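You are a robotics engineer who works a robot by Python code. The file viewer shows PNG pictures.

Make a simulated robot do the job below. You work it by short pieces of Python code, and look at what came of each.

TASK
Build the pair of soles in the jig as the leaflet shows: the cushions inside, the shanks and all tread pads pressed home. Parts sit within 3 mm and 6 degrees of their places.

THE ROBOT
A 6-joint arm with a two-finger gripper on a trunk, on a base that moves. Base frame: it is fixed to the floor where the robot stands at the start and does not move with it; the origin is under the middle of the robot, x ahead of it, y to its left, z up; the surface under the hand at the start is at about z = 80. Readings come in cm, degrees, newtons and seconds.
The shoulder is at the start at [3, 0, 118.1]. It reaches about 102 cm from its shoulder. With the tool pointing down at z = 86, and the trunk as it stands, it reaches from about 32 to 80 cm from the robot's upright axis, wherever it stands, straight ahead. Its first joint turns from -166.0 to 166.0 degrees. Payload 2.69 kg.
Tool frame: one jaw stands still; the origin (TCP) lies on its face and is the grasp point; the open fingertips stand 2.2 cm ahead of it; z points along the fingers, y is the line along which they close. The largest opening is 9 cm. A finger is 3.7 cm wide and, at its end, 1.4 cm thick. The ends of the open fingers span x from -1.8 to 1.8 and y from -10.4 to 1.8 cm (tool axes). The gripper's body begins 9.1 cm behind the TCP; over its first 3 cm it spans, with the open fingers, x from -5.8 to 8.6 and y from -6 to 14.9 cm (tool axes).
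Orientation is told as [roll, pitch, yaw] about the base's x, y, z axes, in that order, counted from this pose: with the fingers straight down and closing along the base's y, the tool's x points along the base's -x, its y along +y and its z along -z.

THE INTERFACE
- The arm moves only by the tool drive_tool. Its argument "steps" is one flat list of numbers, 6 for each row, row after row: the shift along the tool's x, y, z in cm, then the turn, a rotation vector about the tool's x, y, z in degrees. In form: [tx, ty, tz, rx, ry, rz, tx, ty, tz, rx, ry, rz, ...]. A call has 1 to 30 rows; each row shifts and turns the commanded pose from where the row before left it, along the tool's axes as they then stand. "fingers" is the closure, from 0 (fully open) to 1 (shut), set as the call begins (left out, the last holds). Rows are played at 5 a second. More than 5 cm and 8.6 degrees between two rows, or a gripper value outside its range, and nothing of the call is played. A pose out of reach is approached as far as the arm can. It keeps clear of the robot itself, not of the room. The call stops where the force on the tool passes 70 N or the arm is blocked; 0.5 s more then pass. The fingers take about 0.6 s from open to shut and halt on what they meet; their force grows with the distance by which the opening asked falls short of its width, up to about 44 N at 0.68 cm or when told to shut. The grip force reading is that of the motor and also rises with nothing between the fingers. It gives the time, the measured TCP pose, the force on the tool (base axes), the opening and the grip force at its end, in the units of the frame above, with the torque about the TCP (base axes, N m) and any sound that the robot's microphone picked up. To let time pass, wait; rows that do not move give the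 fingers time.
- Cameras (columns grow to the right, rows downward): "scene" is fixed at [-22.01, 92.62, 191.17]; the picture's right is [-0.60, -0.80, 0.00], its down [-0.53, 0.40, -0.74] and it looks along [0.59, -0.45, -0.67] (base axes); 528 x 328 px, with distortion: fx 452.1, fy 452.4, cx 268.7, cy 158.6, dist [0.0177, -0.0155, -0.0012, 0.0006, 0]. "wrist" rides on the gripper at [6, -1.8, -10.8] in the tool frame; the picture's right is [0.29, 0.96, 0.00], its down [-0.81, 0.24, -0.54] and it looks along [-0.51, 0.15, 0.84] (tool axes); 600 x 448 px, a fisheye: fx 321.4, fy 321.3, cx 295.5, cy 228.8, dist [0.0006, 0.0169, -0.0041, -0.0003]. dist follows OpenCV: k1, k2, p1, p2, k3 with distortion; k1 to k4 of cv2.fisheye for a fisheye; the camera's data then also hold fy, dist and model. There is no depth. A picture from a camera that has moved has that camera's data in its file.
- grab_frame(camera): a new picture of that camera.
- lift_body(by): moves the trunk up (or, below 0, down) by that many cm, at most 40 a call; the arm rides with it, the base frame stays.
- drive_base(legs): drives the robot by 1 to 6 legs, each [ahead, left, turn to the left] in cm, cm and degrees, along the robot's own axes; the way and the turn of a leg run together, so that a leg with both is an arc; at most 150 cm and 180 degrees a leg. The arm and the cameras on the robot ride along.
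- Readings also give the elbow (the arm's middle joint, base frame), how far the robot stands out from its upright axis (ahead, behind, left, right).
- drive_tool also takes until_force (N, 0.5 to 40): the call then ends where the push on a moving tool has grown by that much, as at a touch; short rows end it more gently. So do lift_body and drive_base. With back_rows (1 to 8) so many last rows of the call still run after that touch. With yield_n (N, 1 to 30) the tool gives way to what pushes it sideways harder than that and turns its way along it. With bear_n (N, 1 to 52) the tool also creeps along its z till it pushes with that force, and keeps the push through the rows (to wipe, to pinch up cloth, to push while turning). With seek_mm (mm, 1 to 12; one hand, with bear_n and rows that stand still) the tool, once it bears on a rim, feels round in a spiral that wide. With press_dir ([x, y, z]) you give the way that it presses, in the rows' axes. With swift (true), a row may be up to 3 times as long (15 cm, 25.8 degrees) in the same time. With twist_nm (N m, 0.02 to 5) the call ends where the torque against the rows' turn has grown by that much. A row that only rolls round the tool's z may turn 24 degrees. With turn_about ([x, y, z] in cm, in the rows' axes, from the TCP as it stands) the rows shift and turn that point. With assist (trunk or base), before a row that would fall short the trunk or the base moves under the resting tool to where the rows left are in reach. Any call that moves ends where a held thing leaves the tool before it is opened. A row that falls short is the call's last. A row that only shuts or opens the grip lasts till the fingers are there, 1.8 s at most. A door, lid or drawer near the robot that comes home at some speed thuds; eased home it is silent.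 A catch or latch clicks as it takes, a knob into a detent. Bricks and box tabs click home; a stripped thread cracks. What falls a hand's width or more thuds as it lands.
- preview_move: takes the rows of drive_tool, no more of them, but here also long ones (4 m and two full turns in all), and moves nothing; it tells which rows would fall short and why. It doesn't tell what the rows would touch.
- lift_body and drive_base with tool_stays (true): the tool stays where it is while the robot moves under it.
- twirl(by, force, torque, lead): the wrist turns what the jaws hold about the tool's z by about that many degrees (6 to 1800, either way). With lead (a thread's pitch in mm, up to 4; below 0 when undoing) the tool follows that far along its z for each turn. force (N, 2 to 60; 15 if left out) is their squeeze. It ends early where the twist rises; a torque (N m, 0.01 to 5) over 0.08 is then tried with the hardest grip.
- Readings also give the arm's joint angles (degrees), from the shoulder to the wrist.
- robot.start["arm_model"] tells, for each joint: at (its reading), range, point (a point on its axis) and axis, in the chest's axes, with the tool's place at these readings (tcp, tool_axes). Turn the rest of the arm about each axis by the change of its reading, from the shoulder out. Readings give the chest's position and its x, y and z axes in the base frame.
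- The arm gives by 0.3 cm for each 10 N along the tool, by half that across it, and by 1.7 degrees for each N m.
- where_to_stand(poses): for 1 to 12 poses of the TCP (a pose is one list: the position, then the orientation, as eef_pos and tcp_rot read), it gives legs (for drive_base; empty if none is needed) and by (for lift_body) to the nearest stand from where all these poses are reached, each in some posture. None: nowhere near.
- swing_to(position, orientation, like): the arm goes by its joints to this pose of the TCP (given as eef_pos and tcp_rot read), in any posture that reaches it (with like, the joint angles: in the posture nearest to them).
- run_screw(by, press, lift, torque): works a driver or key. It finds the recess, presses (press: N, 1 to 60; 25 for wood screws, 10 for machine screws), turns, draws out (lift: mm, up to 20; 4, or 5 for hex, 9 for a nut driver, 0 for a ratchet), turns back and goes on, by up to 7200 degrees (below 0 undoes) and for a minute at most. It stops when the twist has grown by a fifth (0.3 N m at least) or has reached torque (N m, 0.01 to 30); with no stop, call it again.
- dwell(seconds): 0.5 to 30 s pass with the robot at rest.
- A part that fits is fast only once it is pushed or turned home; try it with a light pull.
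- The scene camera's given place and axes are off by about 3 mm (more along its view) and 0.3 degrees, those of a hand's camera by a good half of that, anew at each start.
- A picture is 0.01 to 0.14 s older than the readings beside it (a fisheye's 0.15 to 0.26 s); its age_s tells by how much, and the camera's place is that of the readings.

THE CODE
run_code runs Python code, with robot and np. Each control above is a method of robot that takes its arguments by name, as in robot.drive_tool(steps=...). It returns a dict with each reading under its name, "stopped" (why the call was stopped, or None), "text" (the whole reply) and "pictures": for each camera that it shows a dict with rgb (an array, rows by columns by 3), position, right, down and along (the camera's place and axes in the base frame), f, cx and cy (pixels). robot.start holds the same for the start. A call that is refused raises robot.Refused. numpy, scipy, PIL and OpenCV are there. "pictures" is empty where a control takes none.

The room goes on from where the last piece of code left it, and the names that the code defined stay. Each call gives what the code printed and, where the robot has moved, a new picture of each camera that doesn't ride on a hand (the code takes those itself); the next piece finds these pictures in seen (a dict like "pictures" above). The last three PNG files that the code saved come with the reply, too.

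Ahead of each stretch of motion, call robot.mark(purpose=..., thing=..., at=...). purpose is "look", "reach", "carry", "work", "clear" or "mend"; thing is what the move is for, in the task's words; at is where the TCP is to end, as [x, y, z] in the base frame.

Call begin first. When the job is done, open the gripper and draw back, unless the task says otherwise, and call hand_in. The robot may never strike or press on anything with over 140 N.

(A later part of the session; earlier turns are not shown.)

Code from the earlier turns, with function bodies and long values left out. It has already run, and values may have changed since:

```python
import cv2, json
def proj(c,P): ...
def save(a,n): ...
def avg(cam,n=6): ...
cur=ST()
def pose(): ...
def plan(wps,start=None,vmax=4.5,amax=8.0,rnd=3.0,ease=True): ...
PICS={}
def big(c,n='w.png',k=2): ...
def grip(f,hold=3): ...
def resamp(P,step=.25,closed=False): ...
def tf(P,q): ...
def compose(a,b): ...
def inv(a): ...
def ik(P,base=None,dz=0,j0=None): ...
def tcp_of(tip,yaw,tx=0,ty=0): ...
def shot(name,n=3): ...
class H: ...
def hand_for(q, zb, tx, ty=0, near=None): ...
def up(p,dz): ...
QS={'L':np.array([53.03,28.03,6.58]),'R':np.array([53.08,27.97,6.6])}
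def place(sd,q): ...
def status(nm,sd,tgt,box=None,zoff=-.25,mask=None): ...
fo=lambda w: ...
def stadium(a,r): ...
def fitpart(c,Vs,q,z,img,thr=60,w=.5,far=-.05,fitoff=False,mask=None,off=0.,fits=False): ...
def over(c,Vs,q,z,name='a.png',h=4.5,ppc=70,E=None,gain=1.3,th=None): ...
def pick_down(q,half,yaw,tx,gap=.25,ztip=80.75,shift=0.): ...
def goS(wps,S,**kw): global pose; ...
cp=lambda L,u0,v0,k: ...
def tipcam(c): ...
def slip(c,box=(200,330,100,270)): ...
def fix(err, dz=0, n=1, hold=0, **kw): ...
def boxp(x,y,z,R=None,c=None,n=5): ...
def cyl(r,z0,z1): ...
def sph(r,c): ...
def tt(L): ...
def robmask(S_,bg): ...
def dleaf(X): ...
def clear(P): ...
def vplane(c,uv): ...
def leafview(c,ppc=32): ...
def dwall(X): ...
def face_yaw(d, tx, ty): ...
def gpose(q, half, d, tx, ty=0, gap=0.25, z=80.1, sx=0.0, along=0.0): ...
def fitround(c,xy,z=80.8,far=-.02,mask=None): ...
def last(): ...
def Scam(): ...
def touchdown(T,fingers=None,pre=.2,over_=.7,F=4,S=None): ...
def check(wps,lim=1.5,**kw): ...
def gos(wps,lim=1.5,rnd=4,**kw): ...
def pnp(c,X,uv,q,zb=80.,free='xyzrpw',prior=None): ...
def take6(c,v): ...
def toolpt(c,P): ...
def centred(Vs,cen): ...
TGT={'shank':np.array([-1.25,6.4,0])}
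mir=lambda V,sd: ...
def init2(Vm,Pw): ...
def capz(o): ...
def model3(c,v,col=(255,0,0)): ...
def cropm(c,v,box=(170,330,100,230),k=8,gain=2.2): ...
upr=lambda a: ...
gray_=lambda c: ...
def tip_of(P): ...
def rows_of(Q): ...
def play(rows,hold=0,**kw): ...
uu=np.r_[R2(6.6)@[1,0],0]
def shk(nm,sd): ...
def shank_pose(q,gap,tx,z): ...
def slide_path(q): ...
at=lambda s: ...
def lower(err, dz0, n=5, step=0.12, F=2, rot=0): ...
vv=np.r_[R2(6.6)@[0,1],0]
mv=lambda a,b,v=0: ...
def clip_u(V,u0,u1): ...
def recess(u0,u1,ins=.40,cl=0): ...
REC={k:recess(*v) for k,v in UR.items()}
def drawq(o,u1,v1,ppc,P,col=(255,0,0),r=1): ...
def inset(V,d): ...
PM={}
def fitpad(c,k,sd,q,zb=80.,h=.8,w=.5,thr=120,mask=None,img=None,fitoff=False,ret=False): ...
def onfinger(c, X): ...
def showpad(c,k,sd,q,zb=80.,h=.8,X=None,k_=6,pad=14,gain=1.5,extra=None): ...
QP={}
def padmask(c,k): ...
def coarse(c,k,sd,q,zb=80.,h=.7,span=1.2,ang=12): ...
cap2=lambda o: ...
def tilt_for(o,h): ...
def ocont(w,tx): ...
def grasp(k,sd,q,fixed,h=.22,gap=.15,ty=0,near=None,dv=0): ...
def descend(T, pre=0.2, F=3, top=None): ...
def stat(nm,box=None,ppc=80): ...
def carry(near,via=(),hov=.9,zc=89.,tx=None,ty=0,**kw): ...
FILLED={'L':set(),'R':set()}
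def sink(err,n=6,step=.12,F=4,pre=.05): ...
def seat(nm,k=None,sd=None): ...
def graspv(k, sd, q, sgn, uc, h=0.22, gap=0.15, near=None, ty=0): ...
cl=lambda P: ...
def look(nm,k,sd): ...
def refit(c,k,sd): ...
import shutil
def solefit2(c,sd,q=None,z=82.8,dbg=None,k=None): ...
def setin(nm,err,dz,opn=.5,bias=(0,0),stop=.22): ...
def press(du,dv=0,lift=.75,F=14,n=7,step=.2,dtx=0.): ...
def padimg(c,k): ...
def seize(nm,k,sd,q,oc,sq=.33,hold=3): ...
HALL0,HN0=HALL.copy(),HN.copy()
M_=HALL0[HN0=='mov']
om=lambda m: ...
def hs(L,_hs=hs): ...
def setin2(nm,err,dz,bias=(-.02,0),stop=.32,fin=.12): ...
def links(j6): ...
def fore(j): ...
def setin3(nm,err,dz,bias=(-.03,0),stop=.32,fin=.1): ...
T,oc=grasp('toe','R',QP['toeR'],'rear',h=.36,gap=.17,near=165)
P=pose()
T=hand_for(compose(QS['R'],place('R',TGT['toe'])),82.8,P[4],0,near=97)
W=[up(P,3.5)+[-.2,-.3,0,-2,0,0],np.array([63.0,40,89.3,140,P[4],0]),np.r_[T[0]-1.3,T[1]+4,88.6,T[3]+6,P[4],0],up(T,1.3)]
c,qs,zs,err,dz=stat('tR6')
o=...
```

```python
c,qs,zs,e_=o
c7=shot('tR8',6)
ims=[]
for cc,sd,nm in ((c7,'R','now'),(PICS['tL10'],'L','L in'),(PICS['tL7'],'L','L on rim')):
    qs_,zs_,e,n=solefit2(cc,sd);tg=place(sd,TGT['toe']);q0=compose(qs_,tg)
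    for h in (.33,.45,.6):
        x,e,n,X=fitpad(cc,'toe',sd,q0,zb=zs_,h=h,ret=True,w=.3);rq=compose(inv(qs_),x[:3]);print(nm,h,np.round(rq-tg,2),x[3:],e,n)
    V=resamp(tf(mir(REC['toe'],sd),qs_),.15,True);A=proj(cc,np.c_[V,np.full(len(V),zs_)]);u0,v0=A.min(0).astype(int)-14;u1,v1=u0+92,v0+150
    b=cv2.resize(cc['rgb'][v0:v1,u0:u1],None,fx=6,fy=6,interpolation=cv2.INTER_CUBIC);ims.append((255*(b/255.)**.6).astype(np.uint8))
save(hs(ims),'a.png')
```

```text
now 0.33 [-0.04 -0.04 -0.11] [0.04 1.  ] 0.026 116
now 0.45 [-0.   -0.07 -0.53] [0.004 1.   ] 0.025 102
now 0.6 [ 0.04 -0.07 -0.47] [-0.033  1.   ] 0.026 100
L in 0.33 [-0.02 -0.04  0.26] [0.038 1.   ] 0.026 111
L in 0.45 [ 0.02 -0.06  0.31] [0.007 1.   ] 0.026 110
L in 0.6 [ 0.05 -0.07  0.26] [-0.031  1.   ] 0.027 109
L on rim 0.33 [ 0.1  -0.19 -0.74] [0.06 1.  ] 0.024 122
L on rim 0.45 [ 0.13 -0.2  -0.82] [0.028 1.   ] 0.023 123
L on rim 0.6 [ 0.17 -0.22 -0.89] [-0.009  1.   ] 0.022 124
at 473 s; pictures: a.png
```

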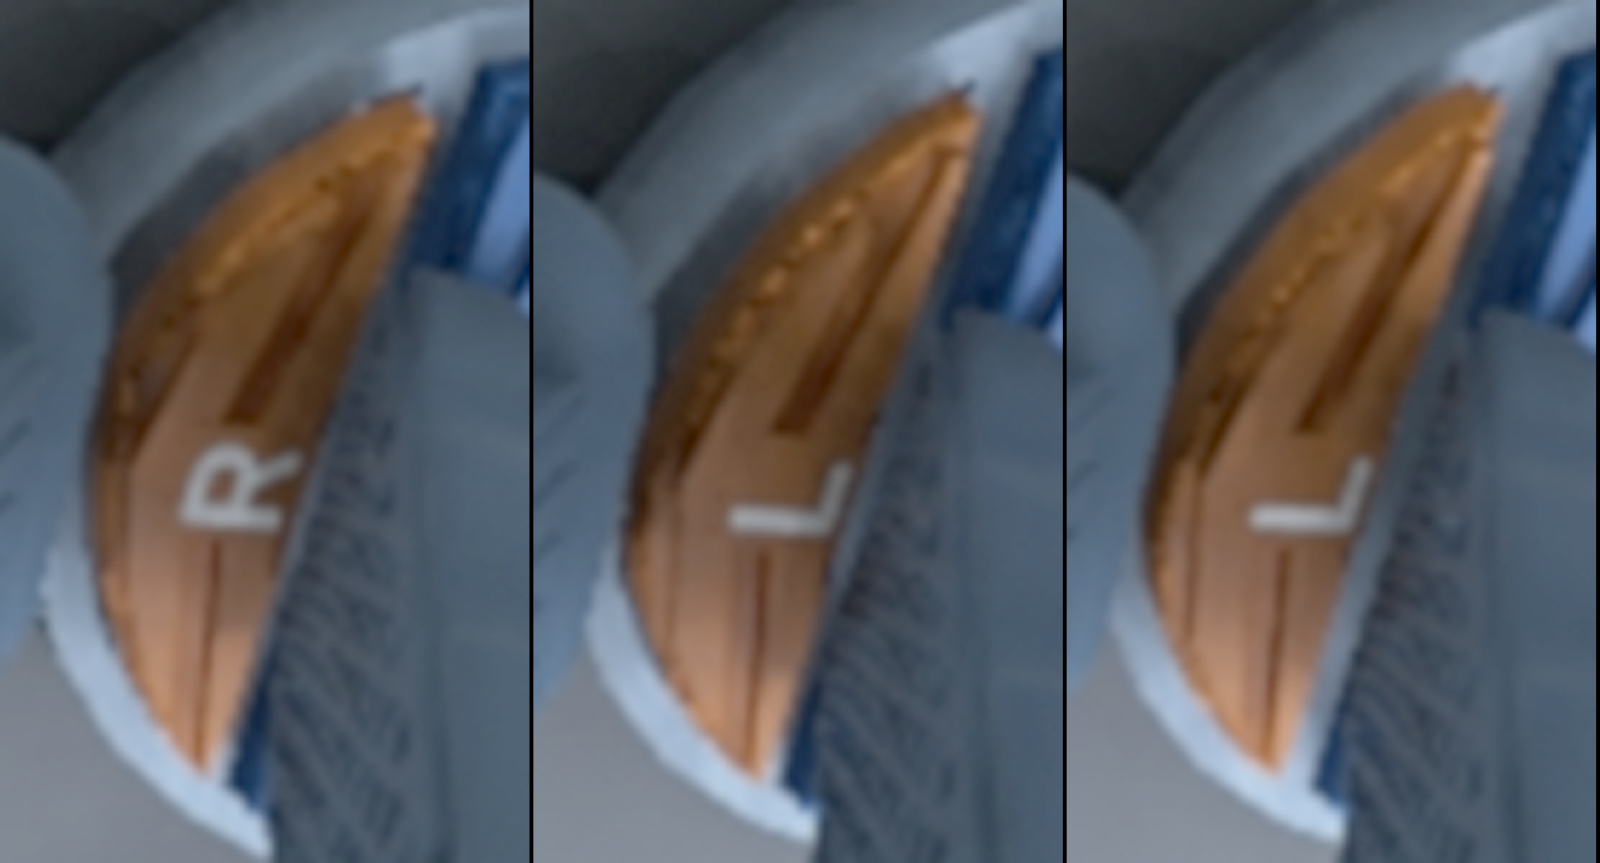

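```python
P=pose();Pe=tcp_of(tip_of(P)+uu*.95+vv*.1+[0,0,.1],P[3],P[4]+6,P[5]);print(cl(Pe));assert cl(Pe)[0]>1.5
robot.mark(purpose='work',thing=H.name,at=list(map(float,Pe[:3])))
r=press(.95,.1,lift=1.05,dtx=6,n=7);print('snap' in r['text'])
if 'snap' in r['text']: FILLED['R'].add('toe')
o=seat('tR9');print(cl(pose()));big(o[0])
```

```text
(1.9, 'mov', 19.5, 'wrist')
t 476.0 pose [ 65.35  22.58  85.63  97.4  -14.9   -0.  ] F [0.9, 1.1, 3.4] M [0.01, 0.01, 0.0] open 1.79 0.1 j [-4.7, 28.1, 0.0, 106.2, -0.7, 60.4, -91.8] stop stopped in row 11: the force on the tool changed by as much as was asked; the commanded pose now lies on the row's line, as far along as the tool got
   >> joints allow a turn about the tool's z of: [260.0, -80.0]
   >> heard: snap
   >> stopped in row 11: the force on the tool changed by as much as was asked; the commanded pose now lies on the row's line, as far along as the tool got
True
sole [53.018 27.984  6.649] 82.82 0.024 (211, 233, [0.1, -0.0]) pad err (if seated) [-0.   -0.04 -0.48] 0.013 71
tip [11.24485447 -6.8017473 ] 0.55 cap [14.3974352 -6.749296 ] 0.28
(1.8, 'mov', 19.2, 'wrist')
at 476 s; pictures: scene, a.png, w.png
```

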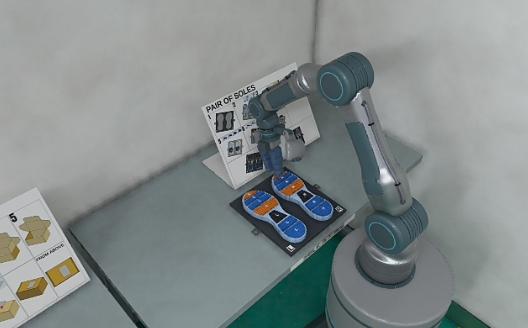

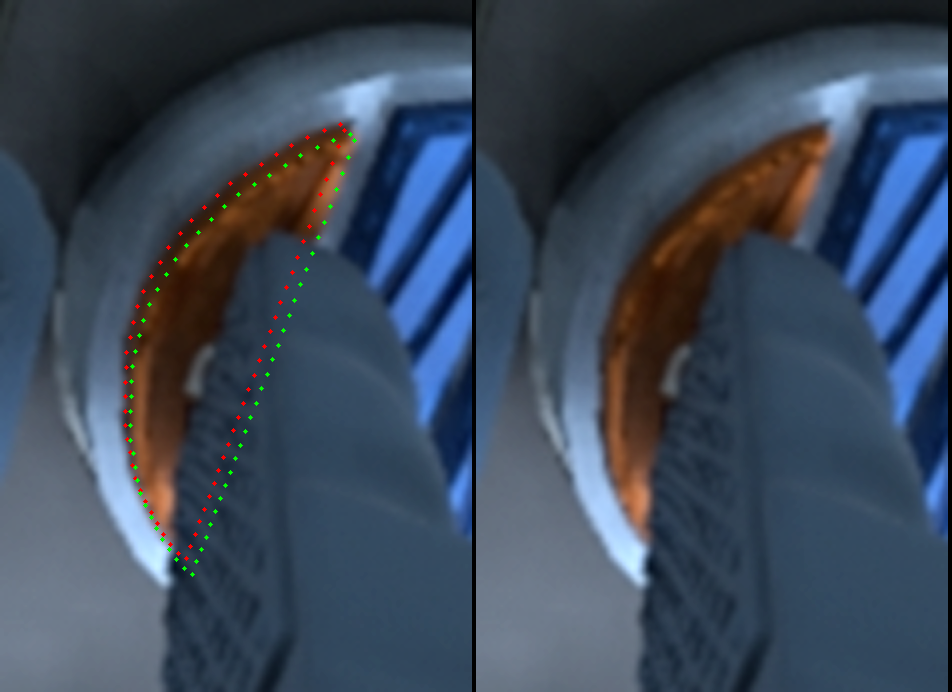

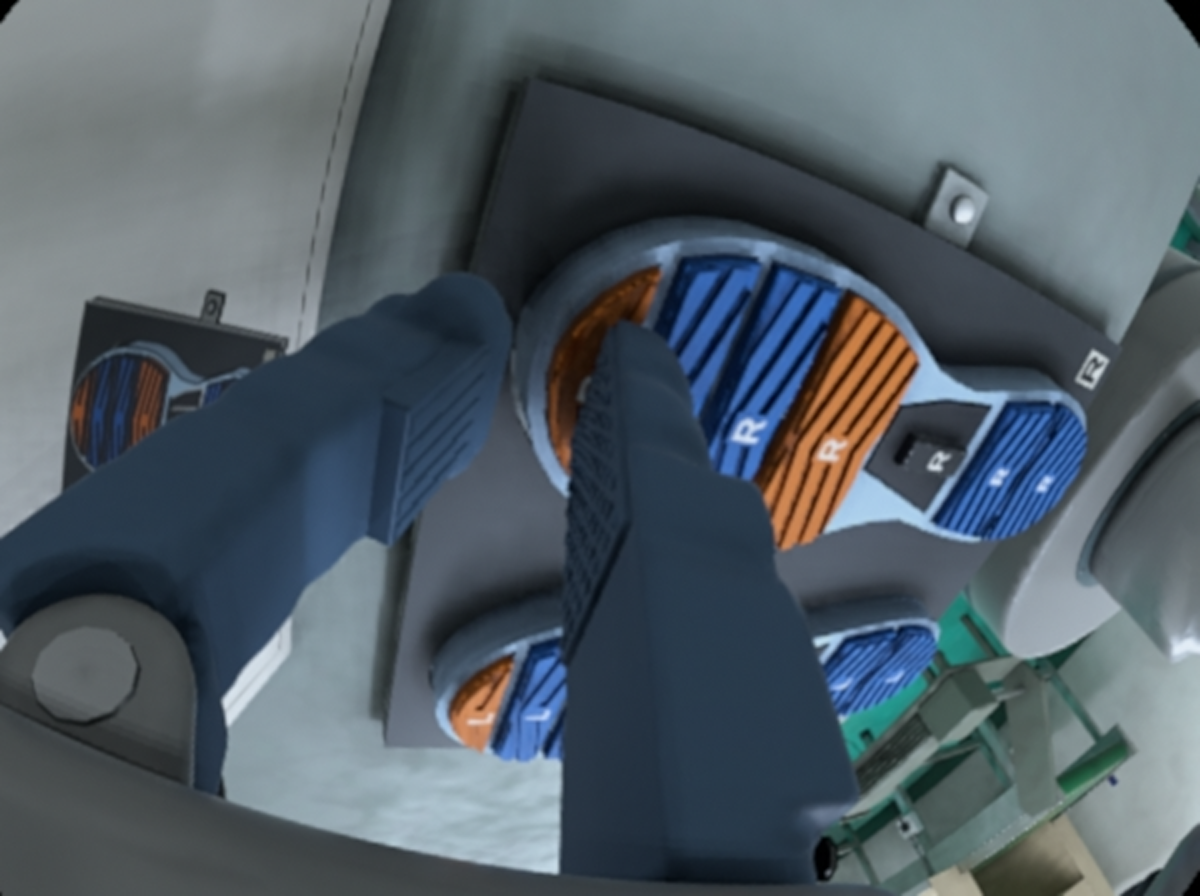

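```python
HALL=np.vstack([HALL0,M_+[0,-4.8,0],M_+[0,-2.4,0]]);HN=np.r_[HN0,['movo']*(2*len(M_))]
P=pose();E=np.array([49.5,26.5,101,97,-3,0])
W=[up(P,2.5)+[-1.2,0,0,0,0,0],np.array([57,24.5,93,97,-8,0]),E]
rows,Q=plan(W,rnd=4)
for q_ in Q: print(np.round(q_,1),cl(q_),*ik(q_))
k_=next(i for i,q_ in enumerate(Q) if cl(q_)[0]>4);print(k_)
HALL,HN=HALL0,HN0
check(W,rnd=4)
robot.mark(purpose='clear',thing='pair of soles',at=list(map(float,E[:3])))
play(rows[:k_]);play(rows[k_:],hold=2,fingers=0.)
c=shot('fin1',6);big(c)
s=avg('scene',6);save(cv2.resize(s['rgb'][40:290,150:440],None,fx=4,fy=4,interpolation=cv2.INTER_CUBIC),'a.png')
```

```text
[ 65.4  22.6  85.6  97.4 -14.9  -0. ] (0.2, 'movo', 18.4, 'movo') [ -4.5  28.4 105.8  -0.6  60.7 -92. ] 0.0
[ 64.2  22.7  87.5  97.4 -14.6  -0. ] (0.3, 'movo', 19.5, 'movo') [ -4.7  25.4 107.4  -0.5  61.8 -91.8] 0.0
[ 61.3  23.3  90.1  97.2 -12.2  -0. ] (2.9, 'movo', 22.6, 'movo') [ -5.8  18.6 113.   -0.2  60.5 -90.8] 0.0
[58.2 24.2 92.3 97.1 -9.2 -0. ] (6.8, 'movo', 25.9, 'movo') [ -7.3  11.5 118.8   0.2  58.9 -89.3] 0.0
[55.3 25.  94.9 97.  -6.9 -0. ] (10.6, 'movo', 29.0, 'movo') [ -9.    4.7 122.8   0.4  59.3 -87.7] 0.0
[52.6 25.7 97.7 97.  -5.   0. ] (14.4, 'movo', 31.8, 'movo') [-10.9  -1.8 125.2   0.5  61.6 -85.8] 0.0
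[ 50.4  26.3 100.   97.   -3.6   0. ] (17.4, 'movo', 34.0, 'movo') [-12.7  -6.9 126.5   0.5  64.  -84. ] 0.0
[ 49.5  26.5 101.   97.   -3.    0. ] (18.7, 'movo', 35.0, 'movo') [-13.5  -9.1 126.9   0.5  65.1 -83.1] 0.0
3
rows 7 leaf 1.8 mov wall 19.2 wrist ikerr 0 jmin [-13.5  -9.1 105.8  -0.6  58.9 -92. ] jmax [ -4.5  28.4 126.9   0.5  65.1 -83.1]
t 477.1 pose [57.74 23.99 92.28 97.41 -8.5  -0.1 ] F [0.2, 0.1, 0.4] M [-0.02, 0.03, 0.03] open 1.85 0.0 j [-7.4, 10.7, 0.0, 119.8, 0.1, 58.0, -89.5] stop None
   >> joints allow a turn about the tool's z of: [260.0, -80.0]
t 478.3 pose [ 49.31  26.6  100.88  96.89  -2.8    0.3 ] F [-0.3, -0.6, 0.3] M [-0.01, 0.05, -0.01] open 9.0 0.0 j [-14.0, -9.4, 0.0, 127.5, 0.2, 64.8, -82.4] stop None
   >> mean force: [-0.33, -0.23, 0.6]
   >> joints allow a turn about the tool's z of: [250.0, -90.0]
at 478 s; pictures: scene, w.png, a.png
```

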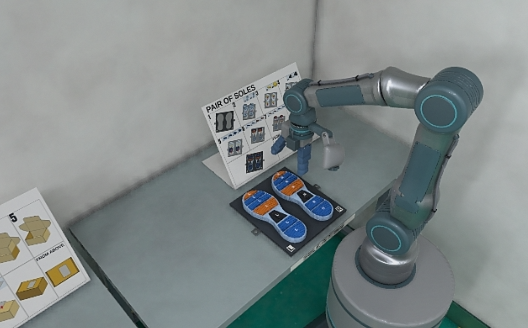

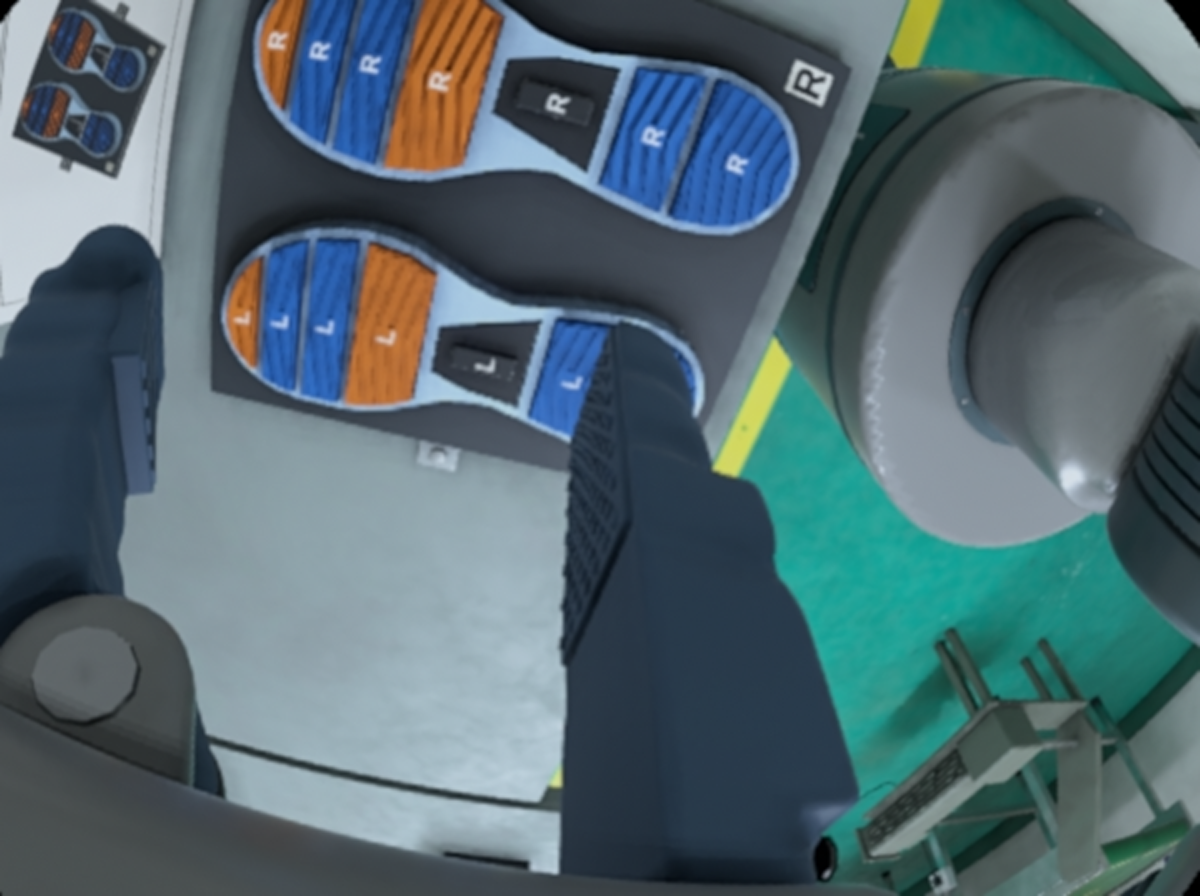

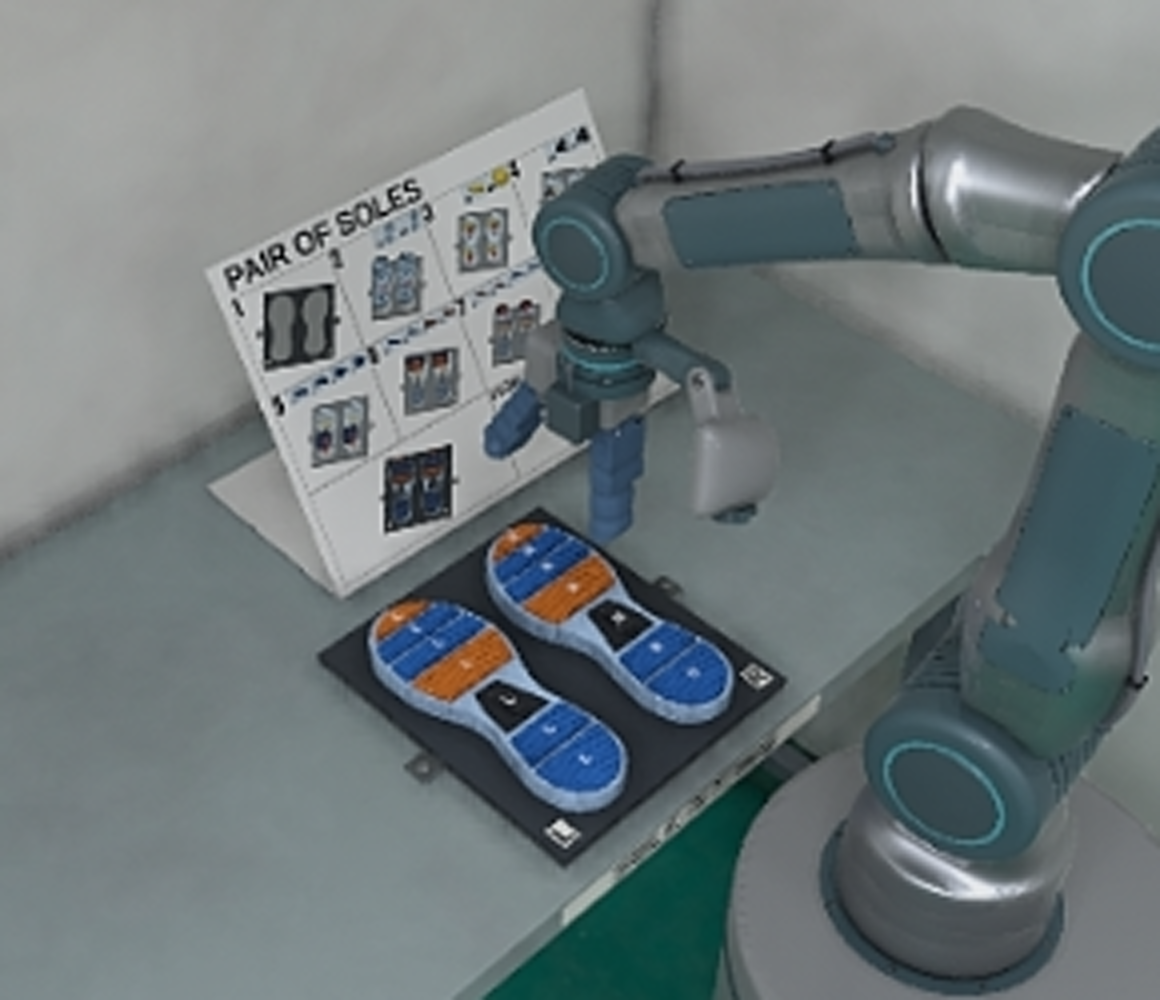

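```python
for sd in 'LR':
    qs,zs,e,n=solefit2(c,sd);print(sd,qs,round(zs,2),e,n)
    for k in ('half','rect','band','A','B','toe'):
        tg=place(sd,TGT[k])
        try:
            x,e,n=fitpad(c,k,sd,compose(qs,tg),zb=zs,h=.33,w=.25);rq=compose(inv(qs),x[:3]);rq[2]=(rq[2]+180)%360-180;print('  ',k,np.round(rq-tg,2),e,n)
        except Exception as ex: print('  ',k,'not seen',ex)
s0=robot.start['pictures']['scene']['rgb']
a=np.hstack([s0[40:290,150:440],s['rgb'][40:290,150:440]]);save(cv2.resize(a,None,fx=2.6,fy=2.6,interpolation=cv2.INTER_CUBIC),'a.png')
print(FILLED)
```

```text
L [52.89  28.046  6.459] 82.89 0.022 (534, 553, [0.3, -0.1])
   half [ 1.33  1.82 -3.1 ] 0.015 11
   rect [ 0.14 -0.06  0.4 ] 0.017 124
   band [ 0.02  0.01 -0.38] 0.029 233
   A [-0.15  0.17  0.84] 0.023 202
   B [0.17 0.3  0.63] 0.014 192
   toe [-0.04 -0.08  0.79] 0.023 135
R [52.897 28.047  6.469] 82.89 0.023 (533, 553, [0.2, 0.1])
   half [ 0.06  0.01 -0.13] 0.018 203
   rect [ 0.02 -0.02 -0.25] 0.024 215
   band [ 0.01 -0.04  0.13] 0.02 226
   A [ 0.   -0.11  0.23] 0.018 196
   B [ 0.18 -0.37  0.05] 0.007 157
   toe [-0.03 -0.11 -0.04] 0.016 108
{'L': {'toe', 'band', 'B', 'A', 'half', 'rect'}, 'R': {'toe', 'band', 'B', 'A', 'half', 'rect'}}
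at 478 s; pictures: a.png
```

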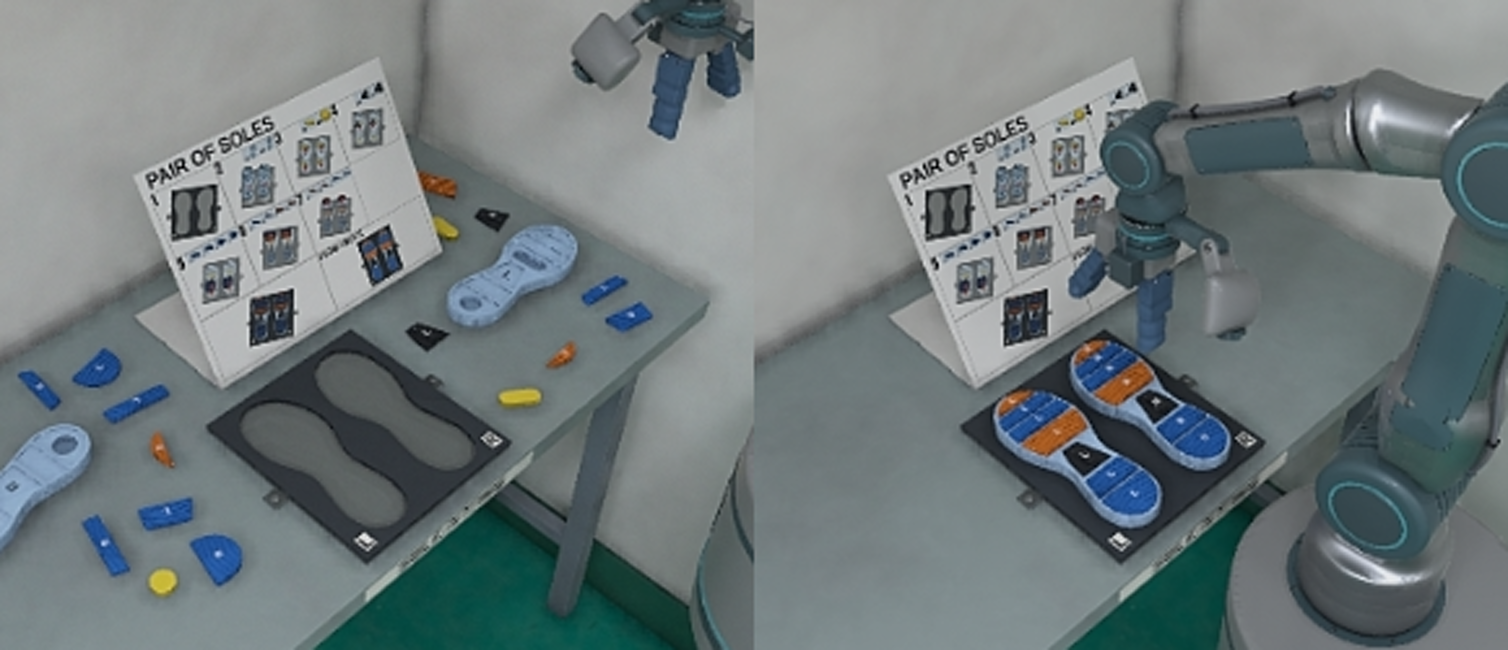

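```python
ims=[]
for cc,sds in ((c,'LR'),):
    qs,zs,e,n=solefit2(cc,'R');ppc=32
    us=14.5-(np.arange(29*ppc)+.5)/ppc;vs=12.5-(np.arange(25*ppc)+.5)/ppc
    U,V_=np.meshgrid(us,vs,indexing='ij');XY=tf(np.c_[U.ravel(),V_.ravel()],qs)
    uv=proj(cc,np.c_[XY,np.full(len(XY),zs+.3)]).astype(np.float32).reshape(U.shape+(2,))
    im=cv2.remap(cc['rgb'],uv[...,0],uv[...,1],cv2.INTER_CUBIC);im2=im.copy()
    for sd in sds:
        for k in ('half','rect','band','A','B','toe'):
            for p_ in resamp(tf(mir(PM[k],sd),place(sd,TGT[k])),.3,True): cv2.circle(im2,(int((12.5-p_[1])*ppc),int((14.5-p_[0])*ppc)),1,(255,255,0),-1)
    save(hs([im2,im]),'a.png')
for nm,sd,ks in (('tL11','L',('half','rect','A','B')),('tR9','R',('A','B')),('tR1','L',('B',)),('BL7','L',('B',)),('BR10','R',('B',))):
    cc=PICS[nm];qs,zs,e,n=solefit2(cc,sd)
    for k in ks:
        tg=place(sd,TGT[k]);x,e,n=fitpad(cc,k,sd,compose(qs,tg),zb=zs,h=.33,w=.2);rq=compose(inv(qs),x[:3]);rq[2]=(rq[2]+180)%360-180;print(nm,sd,k,np.round(rq-tg,2),e,n)
```

```text
tL11 L half [ 0.22 -0.1   3.97] 0.044 84
tL11 L rect [ 0.02 -0.04  0.04] 0.027 163
tL11 L A [-0.13  0.13  0.15] 0.027 139
tL11 L B [-0.02  0.03  0.56] 0.026 85
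tR9 R A [-0.14  0.14 -0.28] 0.024 133
tR9 R B [-0.08  0.04  0.88] 0.024 79
tR1 L B [-0.12  0.19  1.3 ] 0.032 119
BL7 L B [ 0.02 -0.01  0.2 ] 0.016 146
BR10 R B [ 0.03 -0.01  0.01] 0.017 148
at 478 s; pictures: a.png
```

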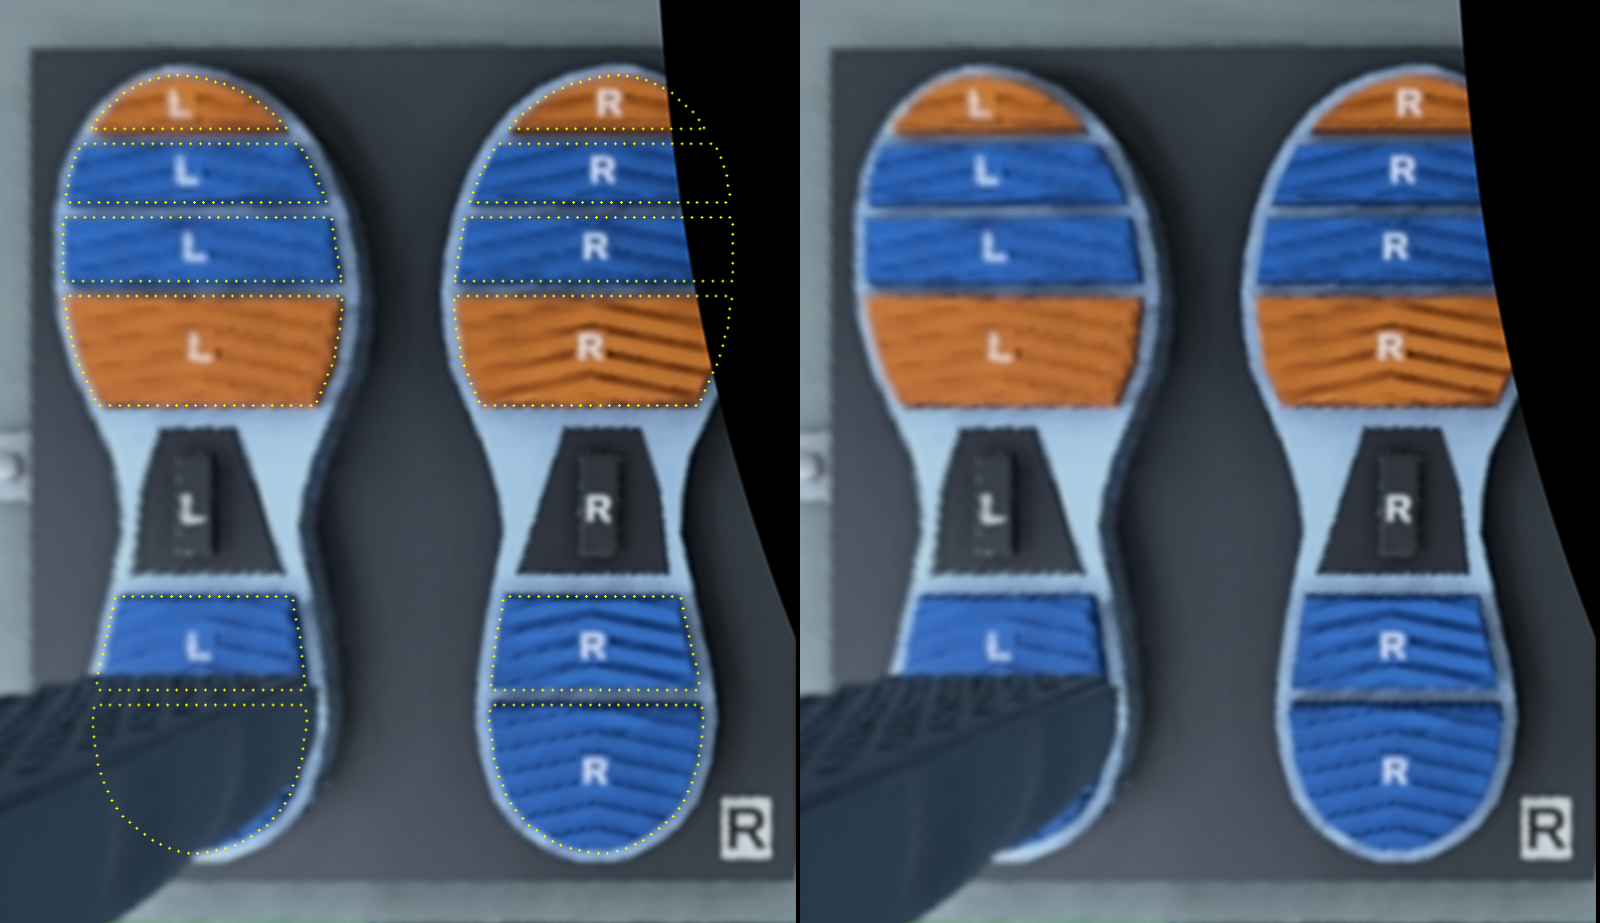

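Request:
hand_in()

```text
Handed in.
```

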